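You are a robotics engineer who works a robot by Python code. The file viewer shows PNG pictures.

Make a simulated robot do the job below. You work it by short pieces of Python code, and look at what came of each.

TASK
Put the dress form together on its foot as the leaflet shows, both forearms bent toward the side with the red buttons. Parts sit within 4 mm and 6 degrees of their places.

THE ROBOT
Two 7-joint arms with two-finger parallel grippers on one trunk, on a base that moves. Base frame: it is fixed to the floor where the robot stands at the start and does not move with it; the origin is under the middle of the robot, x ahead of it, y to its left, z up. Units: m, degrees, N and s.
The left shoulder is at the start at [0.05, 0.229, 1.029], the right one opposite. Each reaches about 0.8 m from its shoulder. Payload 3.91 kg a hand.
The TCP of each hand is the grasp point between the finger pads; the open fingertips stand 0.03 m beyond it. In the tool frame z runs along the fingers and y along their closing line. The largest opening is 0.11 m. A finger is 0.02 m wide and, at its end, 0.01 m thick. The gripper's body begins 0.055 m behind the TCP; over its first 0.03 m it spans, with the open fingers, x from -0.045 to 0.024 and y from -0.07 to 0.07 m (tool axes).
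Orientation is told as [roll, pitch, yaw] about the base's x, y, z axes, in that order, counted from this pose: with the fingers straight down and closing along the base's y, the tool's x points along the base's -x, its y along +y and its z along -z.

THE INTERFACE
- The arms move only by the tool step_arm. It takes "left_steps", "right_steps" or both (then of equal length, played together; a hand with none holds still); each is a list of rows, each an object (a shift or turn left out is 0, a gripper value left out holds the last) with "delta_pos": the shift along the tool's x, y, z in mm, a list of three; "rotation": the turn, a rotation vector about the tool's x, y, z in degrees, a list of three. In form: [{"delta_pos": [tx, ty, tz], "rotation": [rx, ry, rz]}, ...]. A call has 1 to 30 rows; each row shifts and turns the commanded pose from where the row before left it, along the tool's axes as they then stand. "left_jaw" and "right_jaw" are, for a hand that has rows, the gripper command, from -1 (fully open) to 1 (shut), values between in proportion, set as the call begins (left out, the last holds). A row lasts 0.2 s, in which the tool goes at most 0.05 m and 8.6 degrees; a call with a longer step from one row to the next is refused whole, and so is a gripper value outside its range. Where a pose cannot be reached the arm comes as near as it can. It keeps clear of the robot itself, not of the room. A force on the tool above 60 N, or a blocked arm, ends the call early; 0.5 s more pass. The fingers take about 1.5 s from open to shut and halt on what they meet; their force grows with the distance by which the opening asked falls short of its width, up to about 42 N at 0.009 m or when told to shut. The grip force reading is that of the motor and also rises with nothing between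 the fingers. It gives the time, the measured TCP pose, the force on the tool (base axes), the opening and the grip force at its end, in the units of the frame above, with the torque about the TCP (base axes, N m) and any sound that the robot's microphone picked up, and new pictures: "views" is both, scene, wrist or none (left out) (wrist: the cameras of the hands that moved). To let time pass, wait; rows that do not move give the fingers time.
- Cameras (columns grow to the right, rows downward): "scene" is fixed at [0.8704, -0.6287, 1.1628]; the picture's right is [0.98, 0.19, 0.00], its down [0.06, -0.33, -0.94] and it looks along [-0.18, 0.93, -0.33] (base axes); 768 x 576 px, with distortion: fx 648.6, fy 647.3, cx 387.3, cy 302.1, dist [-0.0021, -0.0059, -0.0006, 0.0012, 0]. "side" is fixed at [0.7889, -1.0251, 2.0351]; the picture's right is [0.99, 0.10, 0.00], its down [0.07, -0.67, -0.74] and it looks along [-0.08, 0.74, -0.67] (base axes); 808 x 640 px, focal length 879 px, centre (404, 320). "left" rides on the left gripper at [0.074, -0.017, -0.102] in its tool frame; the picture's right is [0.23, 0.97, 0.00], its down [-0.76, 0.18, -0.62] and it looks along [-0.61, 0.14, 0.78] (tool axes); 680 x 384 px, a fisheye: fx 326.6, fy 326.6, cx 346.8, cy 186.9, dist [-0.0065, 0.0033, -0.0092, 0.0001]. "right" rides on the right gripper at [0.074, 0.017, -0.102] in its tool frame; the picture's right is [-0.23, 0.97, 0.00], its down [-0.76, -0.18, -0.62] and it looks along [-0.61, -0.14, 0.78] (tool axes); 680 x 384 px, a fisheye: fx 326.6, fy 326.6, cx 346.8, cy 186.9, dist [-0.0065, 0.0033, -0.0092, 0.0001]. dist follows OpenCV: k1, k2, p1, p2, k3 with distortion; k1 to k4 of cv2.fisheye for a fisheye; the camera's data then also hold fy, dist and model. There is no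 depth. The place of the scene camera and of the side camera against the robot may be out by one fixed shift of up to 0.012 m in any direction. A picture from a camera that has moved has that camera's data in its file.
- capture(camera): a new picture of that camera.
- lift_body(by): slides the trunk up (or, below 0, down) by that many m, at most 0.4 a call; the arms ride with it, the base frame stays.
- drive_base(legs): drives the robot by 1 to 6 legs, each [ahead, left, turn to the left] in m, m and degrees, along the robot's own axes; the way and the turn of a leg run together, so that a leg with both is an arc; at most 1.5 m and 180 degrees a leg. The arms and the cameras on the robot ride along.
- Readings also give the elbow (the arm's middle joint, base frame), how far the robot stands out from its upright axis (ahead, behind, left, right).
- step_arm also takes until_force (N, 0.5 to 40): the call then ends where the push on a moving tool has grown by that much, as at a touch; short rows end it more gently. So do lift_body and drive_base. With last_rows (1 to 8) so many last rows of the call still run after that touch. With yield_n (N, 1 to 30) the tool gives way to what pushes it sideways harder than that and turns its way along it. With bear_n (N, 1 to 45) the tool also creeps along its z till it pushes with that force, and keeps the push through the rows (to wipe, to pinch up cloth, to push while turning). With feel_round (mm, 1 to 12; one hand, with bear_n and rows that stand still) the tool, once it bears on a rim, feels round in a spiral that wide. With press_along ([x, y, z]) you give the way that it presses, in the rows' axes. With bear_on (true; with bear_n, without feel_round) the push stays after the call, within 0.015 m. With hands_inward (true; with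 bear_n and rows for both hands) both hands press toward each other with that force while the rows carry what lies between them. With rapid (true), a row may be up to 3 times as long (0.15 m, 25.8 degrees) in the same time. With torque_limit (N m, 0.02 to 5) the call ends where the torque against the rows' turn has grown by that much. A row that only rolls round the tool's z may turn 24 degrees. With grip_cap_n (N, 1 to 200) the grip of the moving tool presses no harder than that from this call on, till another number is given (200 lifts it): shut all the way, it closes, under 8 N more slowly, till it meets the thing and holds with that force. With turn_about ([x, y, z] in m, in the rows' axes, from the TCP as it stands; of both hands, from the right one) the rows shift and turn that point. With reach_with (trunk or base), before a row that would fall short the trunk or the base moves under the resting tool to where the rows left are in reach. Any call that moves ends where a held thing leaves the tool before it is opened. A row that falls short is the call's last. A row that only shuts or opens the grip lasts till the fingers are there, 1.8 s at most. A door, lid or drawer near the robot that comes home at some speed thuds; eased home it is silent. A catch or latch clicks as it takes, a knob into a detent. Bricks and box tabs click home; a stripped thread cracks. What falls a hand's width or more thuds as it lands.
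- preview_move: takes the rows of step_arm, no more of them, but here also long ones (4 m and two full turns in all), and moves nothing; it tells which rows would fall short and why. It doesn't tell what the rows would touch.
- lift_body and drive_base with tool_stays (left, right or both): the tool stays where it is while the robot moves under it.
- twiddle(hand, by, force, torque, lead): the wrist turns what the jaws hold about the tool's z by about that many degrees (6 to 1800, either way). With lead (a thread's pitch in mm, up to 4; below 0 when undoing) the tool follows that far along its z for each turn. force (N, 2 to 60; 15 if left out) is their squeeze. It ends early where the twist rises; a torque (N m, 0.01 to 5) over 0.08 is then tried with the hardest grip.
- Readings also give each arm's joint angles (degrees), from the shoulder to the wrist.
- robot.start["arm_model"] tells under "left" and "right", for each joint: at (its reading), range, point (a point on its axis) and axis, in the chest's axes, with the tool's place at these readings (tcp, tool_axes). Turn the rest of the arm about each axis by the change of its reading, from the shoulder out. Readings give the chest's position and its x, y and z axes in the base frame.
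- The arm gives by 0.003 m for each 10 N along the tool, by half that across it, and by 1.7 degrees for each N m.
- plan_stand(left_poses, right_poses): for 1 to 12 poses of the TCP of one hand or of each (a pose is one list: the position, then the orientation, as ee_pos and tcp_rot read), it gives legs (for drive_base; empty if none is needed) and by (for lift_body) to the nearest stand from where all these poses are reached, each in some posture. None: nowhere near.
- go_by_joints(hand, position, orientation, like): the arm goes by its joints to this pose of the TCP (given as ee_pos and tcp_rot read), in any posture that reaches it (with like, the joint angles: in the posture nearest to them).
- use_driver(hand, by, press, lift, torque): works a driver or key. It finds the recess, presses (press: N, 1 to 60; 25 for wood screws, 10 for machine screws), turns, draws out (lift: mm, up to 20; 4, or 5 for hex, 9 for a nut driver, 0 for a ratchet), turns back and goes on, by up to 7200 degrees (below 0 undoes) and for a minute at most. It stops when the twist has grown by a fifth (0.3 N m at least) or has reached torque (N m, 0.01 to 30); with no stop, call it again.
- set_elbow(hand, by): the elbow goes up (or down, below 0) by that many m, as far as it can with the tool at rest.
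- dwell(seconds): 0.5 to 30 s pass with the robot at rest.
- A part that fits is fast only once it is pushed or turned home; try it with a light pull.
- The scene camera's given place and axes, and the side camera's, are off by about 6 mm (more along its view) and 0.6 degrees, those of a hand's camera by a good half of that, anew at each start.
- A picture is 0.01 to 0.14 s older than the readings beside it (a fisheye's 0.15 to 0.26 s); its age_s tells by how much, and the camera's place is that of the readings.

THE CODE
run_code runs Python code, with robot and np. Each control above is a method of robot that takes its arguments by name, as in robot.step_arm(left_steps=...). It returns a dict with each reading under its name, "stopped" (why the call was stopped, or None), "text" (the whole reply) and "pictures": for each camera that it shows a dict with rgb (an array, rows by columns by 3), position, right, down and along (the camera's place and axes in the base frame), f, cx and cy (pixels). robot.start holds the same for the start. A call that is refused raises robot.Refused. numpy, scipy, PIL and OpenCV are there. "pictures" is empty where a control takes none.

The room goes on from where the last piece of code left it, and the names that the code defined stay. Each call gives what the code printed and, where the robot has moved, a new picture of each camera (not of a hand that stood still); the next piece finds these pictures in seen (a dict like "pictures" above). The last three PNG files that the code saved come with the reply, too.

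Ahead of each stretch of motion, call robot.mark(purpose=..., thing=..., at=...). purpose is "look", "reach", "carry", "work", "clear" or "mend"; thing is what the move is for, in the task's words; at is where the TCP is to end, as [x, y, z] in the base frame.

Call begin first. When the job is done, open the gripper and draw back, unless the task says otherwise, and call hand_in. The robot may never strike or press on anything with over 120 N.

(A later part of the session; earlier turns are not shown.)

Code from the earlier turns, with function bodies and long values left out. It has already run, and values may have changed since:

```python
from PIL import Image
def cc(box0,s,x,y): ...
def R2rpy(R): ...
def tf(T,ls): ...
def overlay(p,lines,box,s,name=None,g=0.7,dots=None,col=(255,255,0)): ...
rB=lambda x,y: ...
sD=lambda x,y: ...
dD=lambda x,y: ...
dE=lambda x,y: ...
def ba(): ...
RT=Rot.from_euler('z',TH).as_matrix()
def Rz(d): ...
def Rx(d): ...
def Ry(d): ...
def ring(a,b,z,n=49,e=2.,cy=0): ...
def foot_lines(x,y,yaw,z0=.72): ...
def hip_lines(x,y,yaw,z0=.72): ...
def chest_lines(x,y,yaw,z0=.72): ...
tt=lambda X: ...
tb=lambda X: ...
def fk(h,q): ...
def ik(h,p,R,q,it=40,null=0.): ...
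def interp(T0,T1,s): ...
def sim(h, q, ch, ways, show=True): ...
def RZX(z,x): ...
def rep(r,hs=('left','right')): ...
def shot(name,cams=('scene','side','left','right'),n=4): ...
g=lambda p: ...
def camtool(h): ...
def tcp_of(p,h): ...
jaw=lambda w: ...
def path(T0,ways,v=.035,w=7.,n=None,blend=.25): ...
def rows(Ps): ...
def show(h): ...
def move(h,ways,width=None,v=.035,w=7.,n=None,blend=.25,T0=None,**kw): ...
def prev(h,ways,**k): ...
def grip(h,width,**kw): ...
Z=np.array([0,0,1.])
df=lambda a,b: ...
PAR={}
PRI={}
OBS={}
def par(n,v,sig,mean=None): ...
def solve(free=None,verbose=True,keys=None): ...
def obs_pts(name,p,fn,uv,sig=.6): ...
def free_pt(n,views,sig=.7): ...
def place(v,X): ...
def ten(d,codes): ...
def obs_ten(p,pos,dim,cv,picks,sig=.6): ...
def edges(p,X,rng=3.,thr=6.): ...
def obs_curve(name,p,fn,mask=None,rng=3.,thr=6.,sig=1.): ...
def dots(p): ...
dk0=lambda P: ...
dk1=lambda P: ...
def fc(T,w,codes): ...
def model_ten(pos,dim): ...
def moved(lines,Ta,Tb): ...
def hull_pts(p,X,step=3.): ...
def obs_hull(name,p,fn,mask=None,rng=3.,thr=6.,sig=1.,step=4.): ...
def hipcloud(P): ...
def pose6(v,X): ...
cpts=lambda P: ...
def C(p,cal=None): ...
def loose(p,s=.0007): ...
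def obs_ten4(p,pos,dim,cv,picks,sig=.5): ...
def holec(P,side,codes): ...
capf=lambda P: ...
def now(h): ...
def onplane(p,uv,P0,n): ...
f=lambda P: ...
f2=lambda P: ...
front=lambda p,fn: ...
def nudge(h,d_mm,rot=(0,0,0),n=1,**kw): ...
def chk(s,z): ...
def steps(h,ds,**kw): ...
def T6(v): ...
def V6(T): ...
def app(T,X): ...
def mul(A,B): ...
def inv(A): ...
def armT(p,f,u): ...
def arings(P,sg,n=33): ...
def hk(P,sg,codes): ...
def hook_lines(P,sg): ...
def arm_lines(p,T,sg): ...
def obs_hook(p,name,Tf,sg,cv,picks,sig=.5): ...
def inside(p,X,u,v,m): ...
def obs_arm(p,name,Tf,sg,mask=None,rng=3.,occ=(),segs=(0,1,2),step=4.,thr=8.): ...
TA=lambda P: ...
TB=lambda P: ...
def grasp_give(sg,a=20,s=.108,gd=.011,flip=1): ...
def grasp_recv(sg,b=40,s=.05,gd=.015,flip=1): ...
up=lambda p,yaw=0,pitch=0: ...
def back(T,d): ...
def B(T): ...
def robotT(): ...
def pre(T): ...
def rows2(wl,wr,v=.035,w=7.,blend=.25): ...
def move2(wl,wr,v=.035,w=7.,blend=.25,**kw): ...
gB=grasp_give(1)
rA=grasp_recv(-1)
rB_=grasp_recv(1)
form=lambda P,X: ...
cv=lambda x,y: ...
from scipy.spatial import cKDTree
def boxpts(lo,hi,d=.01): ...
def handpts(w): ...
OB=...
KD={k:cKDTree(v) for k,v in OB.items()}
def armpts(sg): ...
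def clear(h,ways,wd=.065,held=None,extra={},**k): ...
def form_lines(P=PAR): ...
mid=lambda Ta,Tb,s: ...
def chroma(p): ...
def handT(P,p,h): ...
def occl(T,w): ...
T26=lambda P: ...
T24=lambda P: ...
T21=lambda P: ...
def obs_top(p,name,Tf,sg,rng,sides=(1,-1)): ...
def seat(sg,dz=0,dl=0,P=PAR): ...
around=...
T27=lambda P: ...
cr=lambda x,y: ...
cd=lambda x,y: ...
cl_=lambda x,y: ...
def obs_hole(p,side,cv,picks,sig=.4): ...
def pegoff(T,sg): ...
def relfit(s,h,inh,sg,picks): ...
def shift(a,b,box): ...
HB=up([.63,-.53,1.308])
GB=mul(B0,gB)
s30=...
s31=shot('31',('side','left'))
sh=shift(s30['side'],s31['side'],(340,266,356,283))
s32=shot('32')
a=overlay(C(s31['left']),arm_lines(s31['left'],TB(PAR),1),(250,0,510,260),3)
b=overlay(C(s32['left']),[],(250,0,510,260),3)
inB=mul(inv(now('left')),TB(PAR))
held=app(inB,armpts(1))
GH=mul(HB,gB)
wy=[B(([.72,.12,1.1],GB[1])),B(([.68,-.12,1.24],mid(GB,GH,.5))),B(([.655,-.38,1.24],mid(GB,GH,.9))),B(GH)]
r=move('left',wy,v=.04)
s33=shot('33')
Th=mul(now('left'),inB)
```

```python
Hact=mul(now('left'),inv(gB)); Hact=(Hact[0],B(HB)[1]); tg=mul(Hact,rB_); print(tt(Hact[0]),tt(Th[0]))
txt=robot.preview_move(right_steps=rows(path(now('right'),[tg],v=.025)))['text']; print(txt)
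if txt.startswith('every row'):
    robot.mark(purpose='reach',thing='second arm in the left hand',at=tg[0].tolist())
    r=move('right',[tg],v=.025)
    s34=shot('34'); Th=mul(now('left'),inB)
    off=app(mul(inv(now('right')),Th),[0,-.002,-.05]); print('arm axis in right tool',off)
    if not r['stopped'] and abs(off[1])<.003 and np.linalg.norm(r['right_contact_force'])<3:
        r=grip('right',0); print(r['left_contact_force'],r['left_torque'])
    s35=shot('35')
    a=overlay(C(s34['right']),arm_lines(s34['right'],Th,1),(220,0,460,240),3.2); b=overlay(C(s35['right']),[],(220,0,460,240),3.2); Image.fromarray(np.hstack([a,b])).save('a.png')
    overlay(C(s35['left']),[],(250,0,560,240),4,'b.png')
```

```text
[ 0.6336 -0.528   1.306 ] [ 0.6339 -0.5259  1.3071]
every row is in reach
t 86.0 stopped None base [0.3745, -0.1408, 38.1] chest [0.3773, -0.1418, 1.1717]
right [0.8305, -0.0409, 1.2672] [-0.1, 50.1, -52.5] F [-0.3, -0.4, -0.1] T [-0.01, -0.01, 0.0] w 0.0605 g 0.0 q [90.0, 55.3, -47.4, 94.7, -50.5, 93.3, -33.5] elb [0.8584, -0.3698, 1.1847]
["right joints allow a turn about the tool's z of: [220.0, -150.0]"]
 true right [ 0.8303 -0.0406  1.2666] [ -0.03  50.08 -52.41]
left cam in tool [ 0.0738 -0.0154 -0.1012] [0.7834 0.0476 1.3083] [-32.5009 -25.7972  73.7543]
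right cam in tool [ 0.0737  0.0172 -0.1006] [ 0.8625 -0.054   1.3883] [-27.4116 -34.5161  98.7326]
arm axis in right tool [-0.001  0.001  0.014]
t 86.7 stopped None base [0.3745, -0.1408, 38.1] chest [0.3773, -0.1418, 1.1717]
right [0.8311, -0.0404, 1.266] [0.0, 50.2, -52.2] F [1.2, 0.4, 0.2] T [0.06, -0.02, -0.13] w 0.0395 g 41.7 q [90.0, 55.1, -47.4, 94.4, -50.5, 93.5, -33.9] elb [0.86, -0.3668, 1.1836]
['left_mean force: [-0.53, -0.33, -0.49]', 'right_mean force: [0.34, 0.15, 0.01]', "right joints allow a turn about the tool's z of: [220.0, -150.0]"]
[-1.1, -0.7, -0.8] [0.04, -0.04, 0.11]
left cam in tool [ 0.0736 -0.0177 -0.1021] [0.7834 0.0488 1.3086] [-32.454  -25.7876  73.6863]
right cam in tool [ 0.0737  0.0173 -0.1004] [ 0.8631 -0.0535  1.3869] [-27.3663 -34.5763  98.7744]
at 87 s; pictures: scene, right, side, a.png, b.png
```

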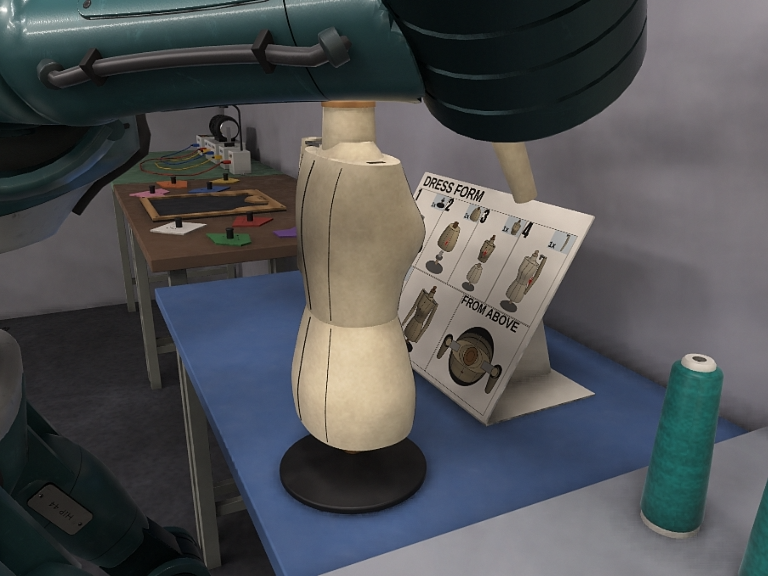

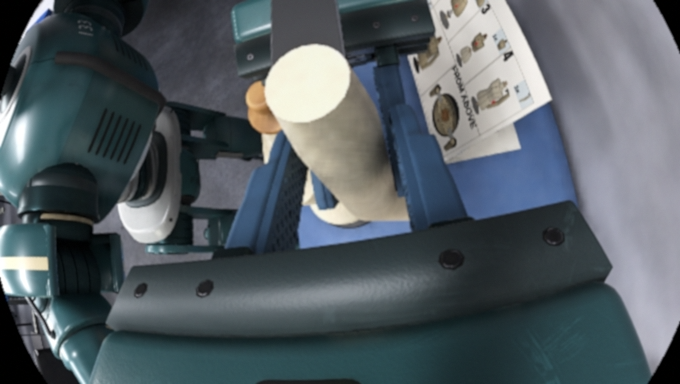

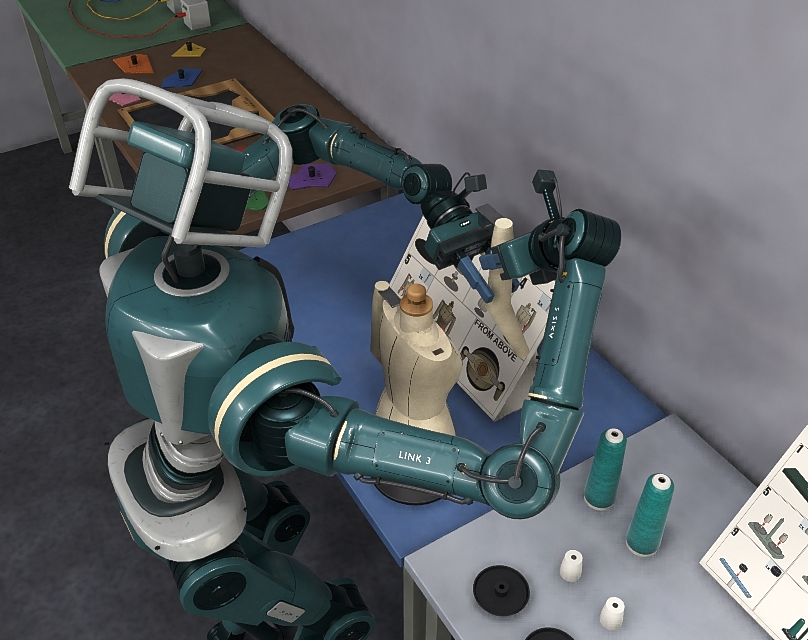

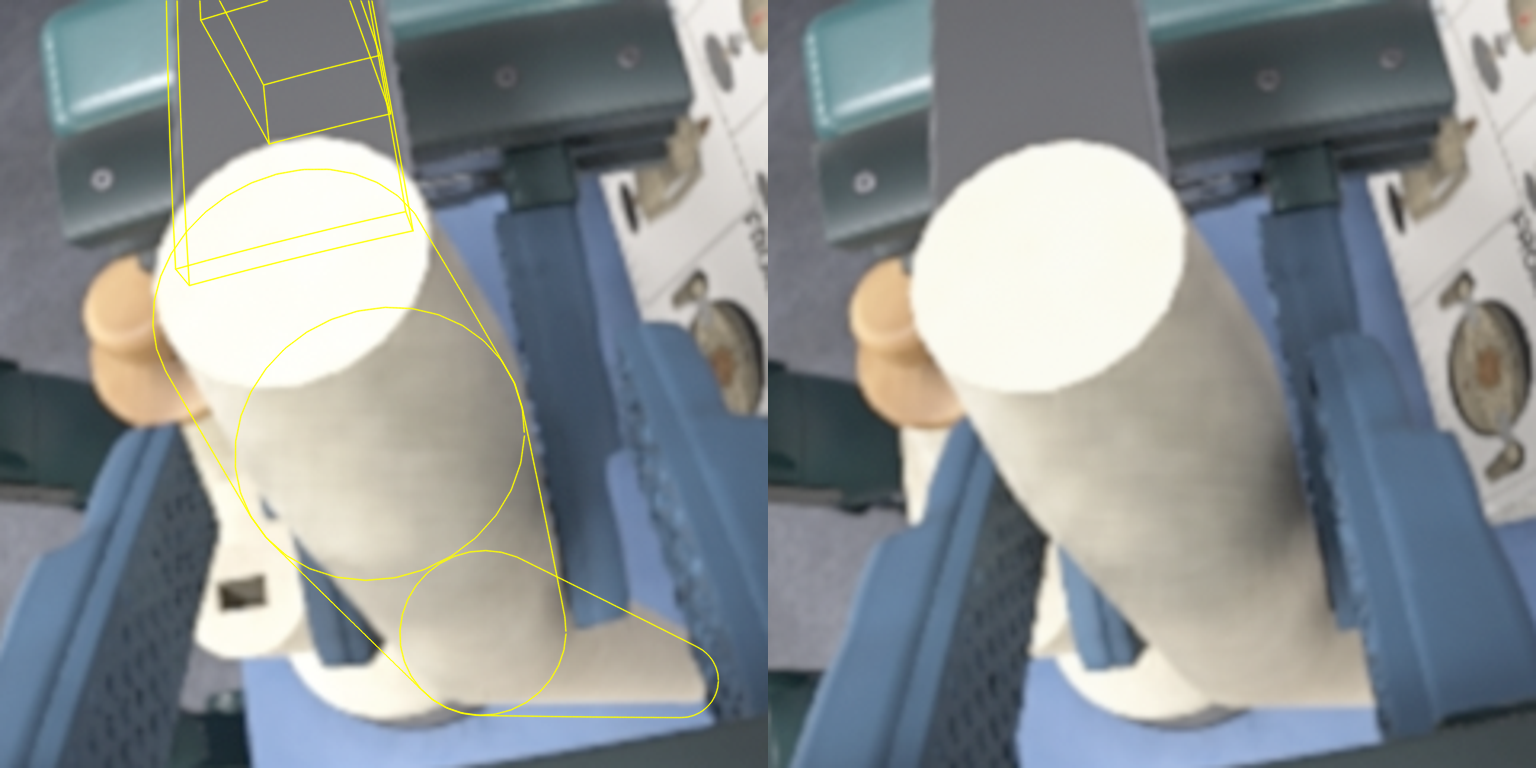

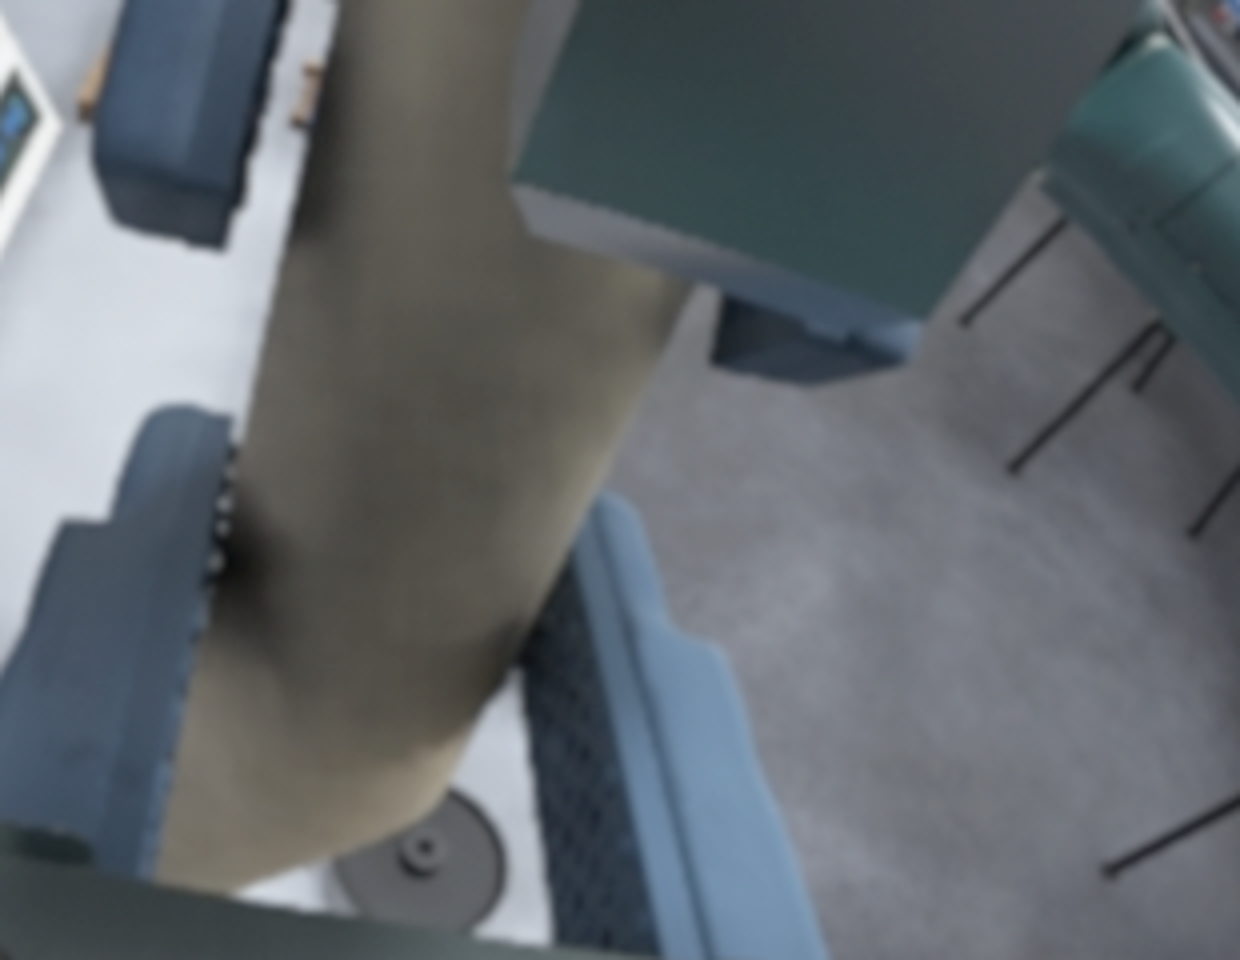

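```python
for c in('left','right'): loose(s35[c],.0015)
loose(s35['side'],.001)
M=np.diag([1.,-1,1]); Lm=T6(PAR['inL']); par('inB',V6((M@Lm[0],M@Lm[1]@M)),[.004]*3+[.02]*3)
T35=lambda P:mul(handT(P,s35['right'],'right'),T6(P['inB']))
k3=[obs_hook(s35['left'],'B',T35,1,lambda x,y:cc((250,0),4,x,y),{('G',-1,1,1):(928,318),('G',1,1,1):(510,181),('G',1,0,1):(516,45)},1.5),
    obs_hook(s35['right'],'B',T35,1,lambda x,y:cc((220,0),3.2,x-768,y),{'top':(1049,261)},2.)]
fr=['inB','p:oleft35','p:oright35','p:oside35']; solve(fr,False,k3)
oL=occl(tcp_of(s35['left'],'left'),.035); oR=occl(tcp_of(s35['right'],'right'),.0395)
for rng in(6,3,2):
    k4=k3+obs_top(s35['right'],'B',T35,1,rng,(-1,))+obs_top(s35['side'],'B',T35,1,min(rng,2),())+obs_arm(chroma(s35['right']),'B',T35,1,lambda u,v:(v>70)&(v<185),rng,(),(0,1),step=6)+obs_arm(s35['left'],'B',T35,1,None,rng,oL+oR[:2],(1,2),step=8)+obs_arm(s35['side'],'B',T35,1,None,min(rng,3),oL[:2]+oR)
    solve(fr,rng==2,k4)
T=T35(PAR); print(tt(T[0]),(RT.T@T[1]).round(3).T, PRI['inB'][0])
overlay(C(s35['right']),arm_lines(s35['right'],T,1),(220,0,460,240),4,'a.png',dots=dots(s35['right'])); overlay(C(s35['left']),arm_lines(s35['left'],T,1),(250,0,560,240),3,'b.png',dots=dots(s35['left']))
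inBr=interp(mul(inv(now('right')),T),T6(PAR['inB']),.5)
wr=[mul(seat(1,.085,.02),inv(inBr)),mul(seat(1,.035),inv(inBr))]
TLn=now('left'); wl=[back(TLn,.06),B(([.643,-.386,1.235],rA[1]))]
clear('right',wr,.04,app(inBr,armpts(1)),v=.025); clear('left',wl,.06,None,{'B':app(T,armpts(1))},v=.025); prev('right',wr+[mul(seat(1),inv(inBr))],v=.025); prev('left',wl,v=.025)
```

```text
inB [ 0.0413 -0.0004 -0.0143  1.6799  1.7046  0.7692] +- [0.0001 0.0001 0.0002 0.003  0.003  0.0037]
{'BH@le35': 0.2, 'BH@ri35': 0.8, 'Btop@ri35': 0.4, 'Bpl-1@ri35': 0.8, 'Btop@si35': 0.2, 'B0@ri35': 0.7, 'B1@ri35': 0.8, 'B1@le35': 0.6, 'B0@si35': 0.2, 'B1@si35': 0.2, 'B2@si35': 0.9}
[ 0.6325 -0.5247  1.3065] [[ 1.    -0.02   0.017]
 [ 0.02   1.    -0.   ]
 [-0.017  0.001  1.   ]] [ 0.0424 -0.0011 -0.0152  1.6831  1.7013  0.7496]
11 rows; end q [ 63.  85. -57. 125. -48.  65. -56.] err 0.0000 {'hand/form': (np.float64(0.014), 11), 'held/form': (np.float64(0.008), 11)}
8 rows; end q [115.  29. -89.  94. 134. -56. 153.] err 0.0000 {'hand/form': (np.float64(0.04), 0), 'hand/B': (np.float64(0.012), 0)}
every row is in reach
every row is in reach
at 87 s; pictures: scene, side, a.png, b.png
```

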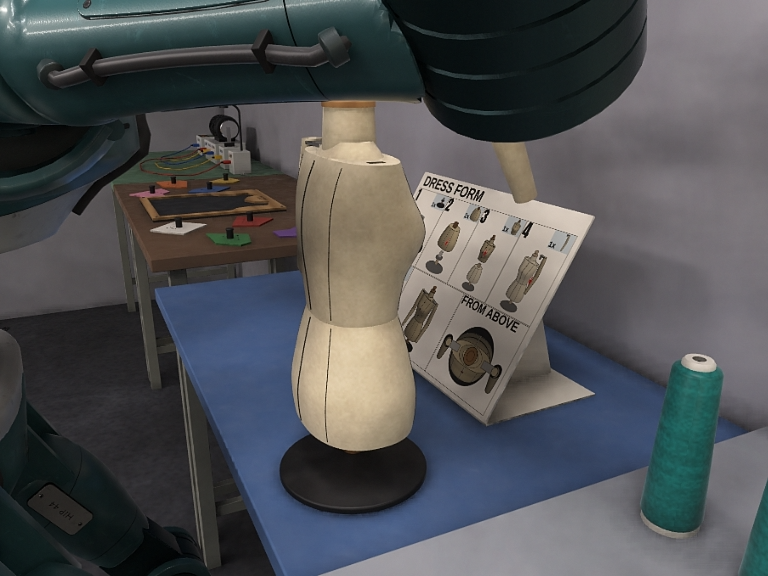

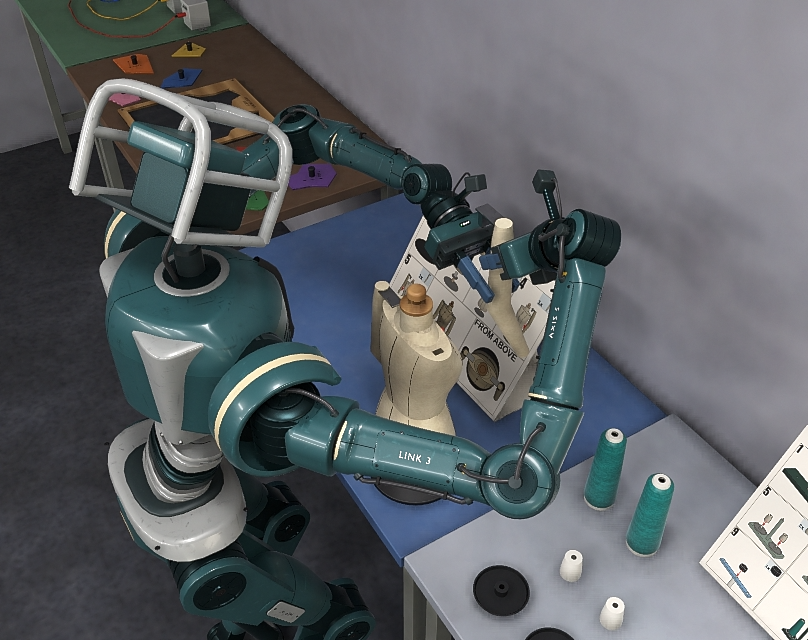

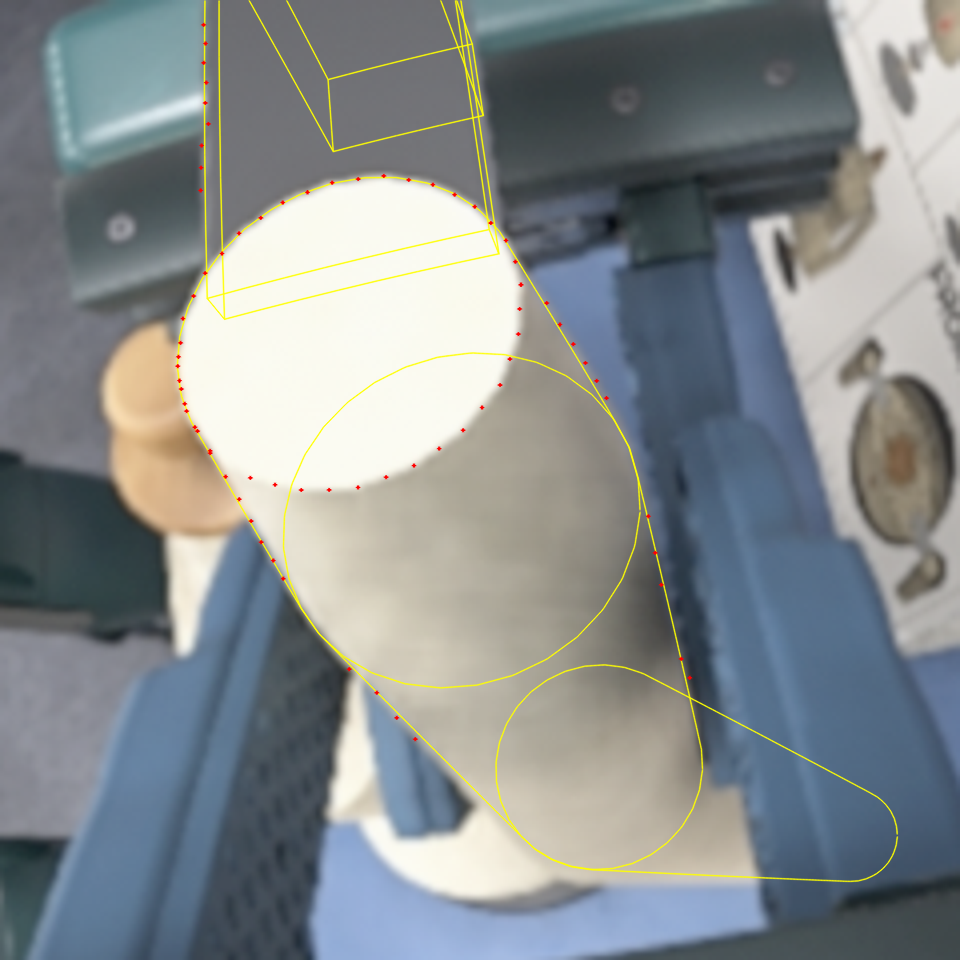

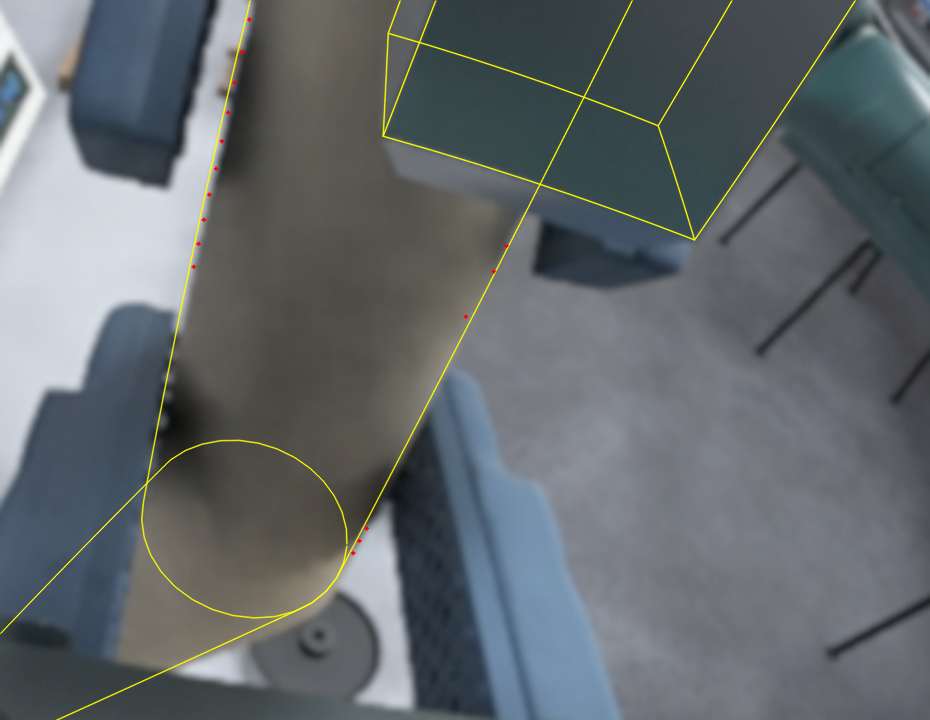

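```python
robot.mark(purpose='clear',thing='second arm, now in the right hand',at=wl[-1][0].tolist())
r=grip('left',.06); print(r['right_width'])
s36=shot('36',('right',),2); sh=shift(s35['right'],s36['right'],(275,40,345,125)); print('shift in hand',sh)
if r['right_width']>.03 and abs(sh).max()<3:
    a=rows(path(now('left'),wl,v=.025)); b=rows(path(now('right'),wr,v=.025)); z0=dict(delta_pos=[0,0,0])
    b=[z0]*4+b; a=a+[z0]*(len(b)-len(a))
    robot.mark(purpose='carry',thing='second arm onto the shoulder',at=mul(seat(1),inv(inBr))[0].tolist())
    r=rep(robot.step_arm(left_steps=a,right_steps=b)); show('right'); print(wr[-1][0],R2rpy(wr[-1][1]))
    s37=shot('37',n=6); Tn=mul(now('right'),inBr); hB=form(PAR,cpts(PAR))[1]
    for nm,c,hw,s in(('a','left',35,11),('b','side',24,16)):
        bx=around(s37[c],hB+Z*.018,hw); print(c,bx)
        Image.fromarray(np.hstack([overlay(C(s37[c]),[],bx,s),overlay(C(s37[c]),form_lines()+tf(Tn,hook_lines(PAR,1)),bx,s)])).save(nm+'.png')
    overlay(C(s37['right']),form_lines(),(230,0,450,160),6,'c.png')
```

```text
t 87.5 stopped None base [0.3745, -0.1408, 38.1] chest [0.3773, -0.1418, 1.1717]
left [0.813, -0.0178, 1.2047] [-0.5, 70.2, 127.4] F [0.3, 0.3, -0.1] T [0.03, 0.03, 0.03] w 0.0605 g 0.0 q [101.9, 16.3, -86.5, 94.8, 124.2, -27.7, 156.3] elb [0.4664, 0.3051, 1.2357]
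['left_mean force: [-0.21, -0.2, -0.15]', 'right_mean force: [0.27, 0.27, 0.1]', "left joints allow a turn about the tool's z of: [340.0, -40.0]"]
0.0395
right cam in tool [ 0.0745  0.0173 -0.102 ] [ 0.8631 -0.0538  1.3884] [-27.3212 -34.4905  98.7133]
shift in hand [-0.08  0.04]
t 90.9 stopped None base [0.3745, -0.1408, 38.1] chest [0.3781, -0.1408, 1.1712]
left [0.7444, 0.0883, 1.2378] [0.4, 50.0, 128.0] F [0.0, 0.3, 0.3] T [0.0, -0.02, -0.03] w 0.0605 g 0.0 q [112.5, 28.9, -84.9, 93.9, 131.3, -57.9, 154.8] elb [0.3971, 0.3365, 1.2775]
right [0.7733, -0.101, 1.0727] [-1.6, 50.2, -54.2] F [0.6, -0.6, -0.6] T [0.0, 0.01, -0.02] w 0.0395 g 42.1 q [57.3, 84.2, -50.4, 125.6, -48.6, 65.7, -54.4] elb [0.7831, -0.5061, 1.1557]
["left joints allow a turn about the tool's z of: [340.0, -40.0]", "right joints allow a turn about the tool's z of: [220.0, -120.0]"]
 true right [ 0.7731 -0.1006  1.0727] [ -1.5   50.18 -54.08]
[ 0.773  -0.1028  1.0738] [ -1.5311  50.2044 -53.7619]
left cam in tool [ 0.0734 -0.0188 -0.1009] [0.7413 0.124  1.3588] [-32.5462 -25.8324  73.7518]
right cam in tool [ 0.0746  0.0172 -0.1013] [ 0.8069 -0.1133  1.1945] [-27.4249 -34.4922  98.708 ]
left (np.int64(396), np.int64(76), np.int64(466), np.int64(146))
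side (np.int64(414), np.int64(319), np.int64(462), np.int64(367))
at 91 s; pictures: scene, right, left, side, a.png, b.png, c.png
```

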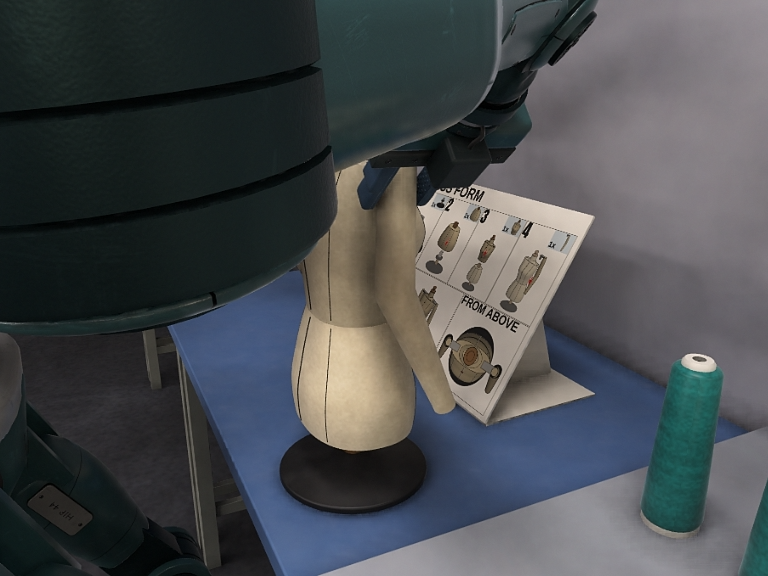

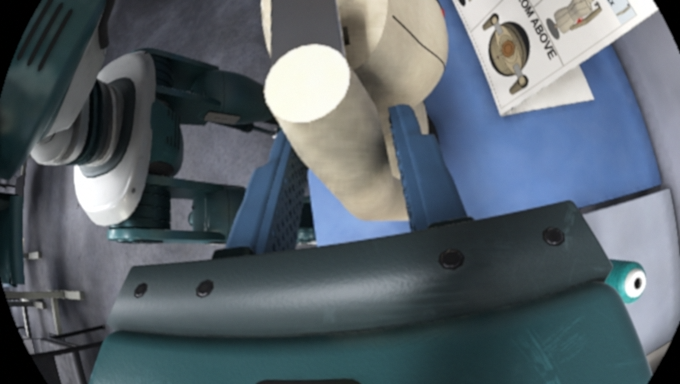

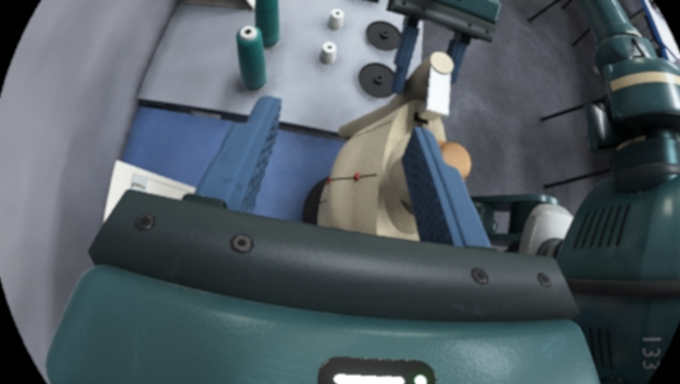

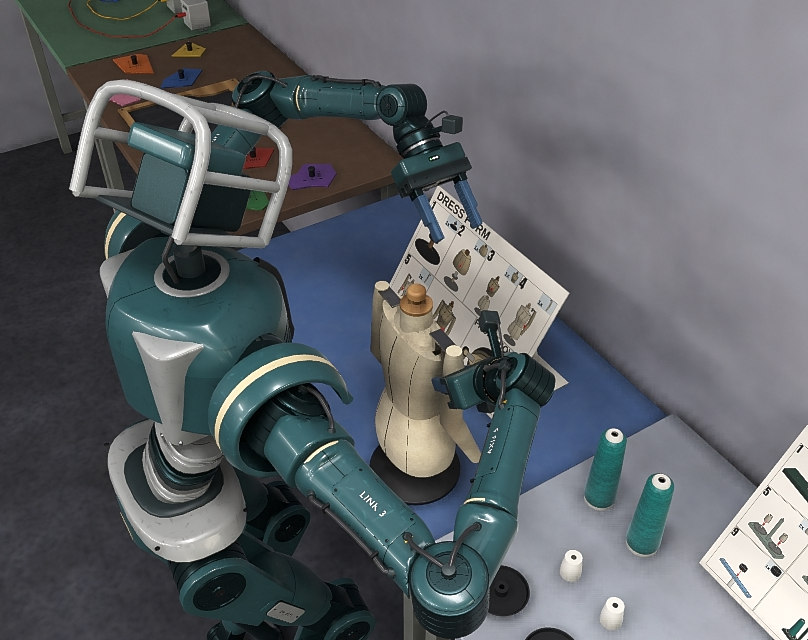

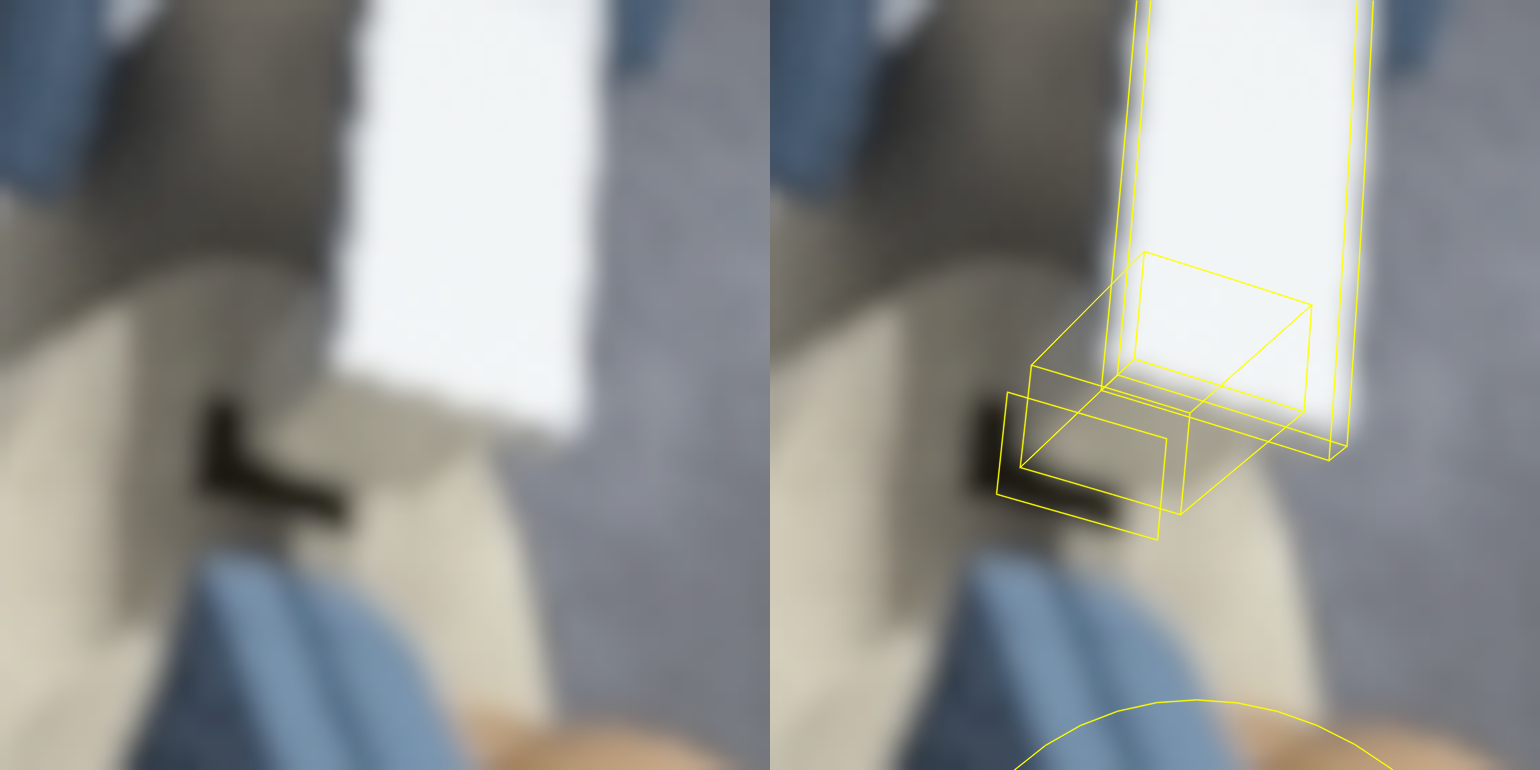

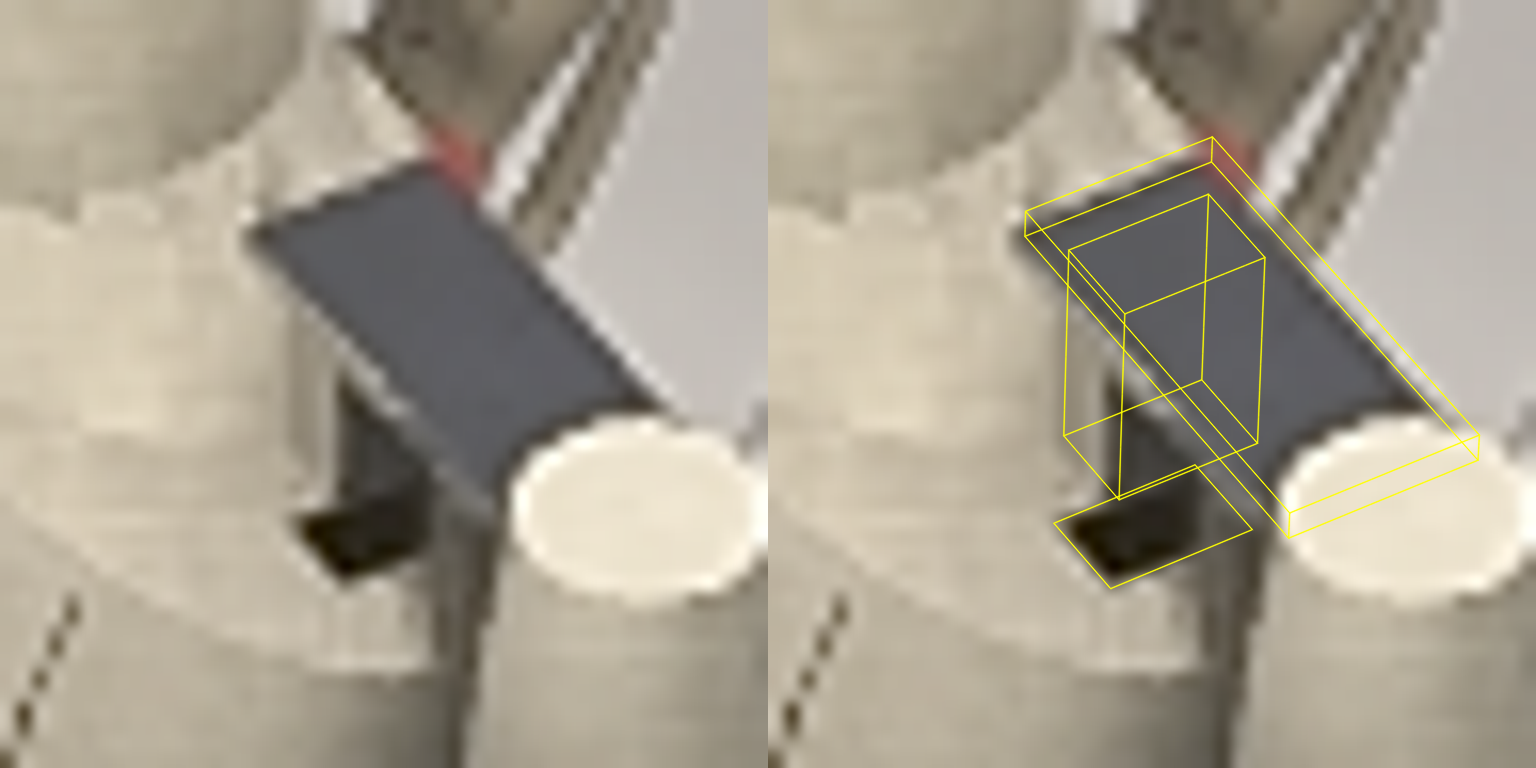

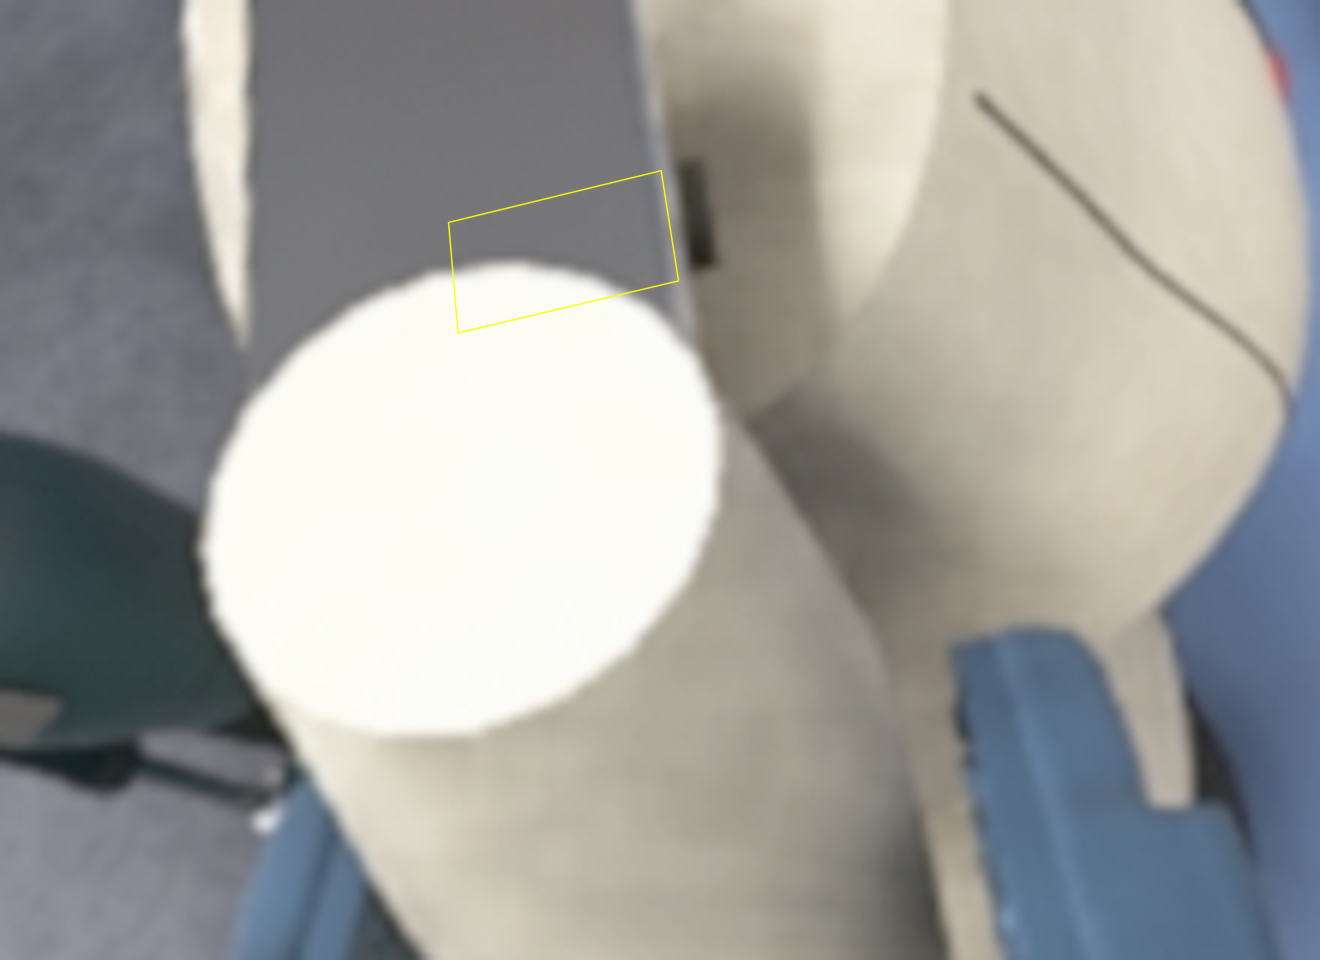

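```python
for c in('left','right','side'): loose(s37[c],.0025)
T37=lambda P:mul(handT(P,s37['right'],'right'),T6(P['inB']))
cL=lambda x,y:cc((396,76),11,x,y); cD=lambda x,y:cc((414,319),16,x,y); cR=lambda x,y:cc((230,0),6,x,y)
k5=[obs_hole(s37['left'],-1,cL,{(1,-1):(192,492),(-1,-1):(203,392),(1,1):(352,535)}),obs_hole(s37['side'],-1,cD,{(1,1):(288,518),(-1,1):(345,585)}),obs_hole(s37['right'],-1,cR,{(1,-1):(703,156),(-1,-1):(720,267)},.6),
 obs_hook(s37['left'],'B',T37,1,cL,{('G',1,1,1):(245,455),('G',-1,1,1):(405,498),('P',1,1):(342,366),('P',-1,1):(576,435)}),
 obs_hook(s37['side'],'B',T37,1,cD,{('P',-1,1):(243,222),('P',1,1):(428,152),('G',-1,0,1):(336,502),('G',-1,1,1):(285,440)})]+obs_top(s37['right'],'B',T37,1,3,(-1,))
o37=['p:oleft37','p:oright37','p:oside37']
solve(o37,False,k5); pegoff(T37(PAR),1)
solve(fr+o37,False,k4+k5); d,rv=pegoff(T37(PAR),1); print([PAR[k] for k in o37]); print({k:OBS[k](PAR).round(1).ravel() for k in k5[:5]})
```

```text
peg tip off (front,left,up) mm [-1.23  0.65 10.62] rot [-0.03 -0.08 -0.31]
peg tip off (front,left,up) mm [-1.24  0.63 10.61] rot [-0.05 -0.09 -0.36]
[array([-0.0024, -0.0015,  0.0019]), array([-0.0013, -0.003 ,  0.0014]), array([-0.0004, -0.0004,  0.0001])]
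{'hole@le37': array([-0.5, -0.3, -0.4, -0.7, -0.2,  0.3]), 'hole@si37': array([0.3, 0.4, 0.2, 0.2]), 'hole@ri37': array([-1. ,  0.2, -0.5, -0.6]), 'BH@le37': array([ 0.7,  0.3,  0.7,  1.1,  0.7, -0.4, -0.3,  0. ]), 'BH@si37': array([-0.2, -0.6,  0.1, -1.2, -0.1,  0.5, -0.6,  0.2])}
at 91 s; pictures: none, as the robot has not moved
```

```python
c=seat(1)[1]@np.array([1.15,-.55,0])
r=steps('right',[c+[0,0,-2],[0,0,-3]]+[[0,0,-1.4]]*6+[[0,0,-3.2]]*5+[[0,0,-1.5]]*7,until_force=3.5)
s38=shot('38')
a=overlay(C(s38['left']),[],(396,76,466,146),11); b=overlay(C(s38['side']),[],(414,319,469,374),14); Image.fromarray(np.hstack([a,b])).save('a.png')
print('form in side',shift(s37['side'],s38['side'],(398,283,432,322)))
```

```text
t 95.1 stopped stopped in row 18 (right hand): the force on the tool changed by as much as was asked; the commanded pose now lies on the row's line, as far along as the tool got base [0.3745, -0.1408, 38.1] chest [0.378, -0.1407, 1.1712]
right [0.774, -0.1013, 1.0402] [-1.7, 50.7, -54.3] F [-0.5, 0.4, 0.6] T [0.03, 0.03, 0.01] w 0.0395 g 42.5 q [52.8, 84.7, -53.2, 125.4, -50.2, 61.6, -59.5] elb [0.7814, -0.5041, 1.1507]
["right joints allow a turn about the tool's z of: [230.0, -110.0]", "stopped in row 18 (right hand): the force on the tool changed by as much as was asked; the commanded pose now lies on the row's line, as far along as the tool got"]
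 true right [ 0.7735 -0.1012  1.0392] [ -1.67  50.63 -54.22]
left cam in tool [ 0.0733 -0.0188 -0.101 ] [0.7411 0.1241 1.3588] [-32.5317 -25.8203  73.7539]
right cam in tool [ 0.0731  0.0168 -0.0999] [ 0.8079 -0.1146  1.1597] [-27.4502 -34.6351  98.719 ]
form in side [0.04 0.11]
at 95 s; pictures: scene, right, side, a.png
```

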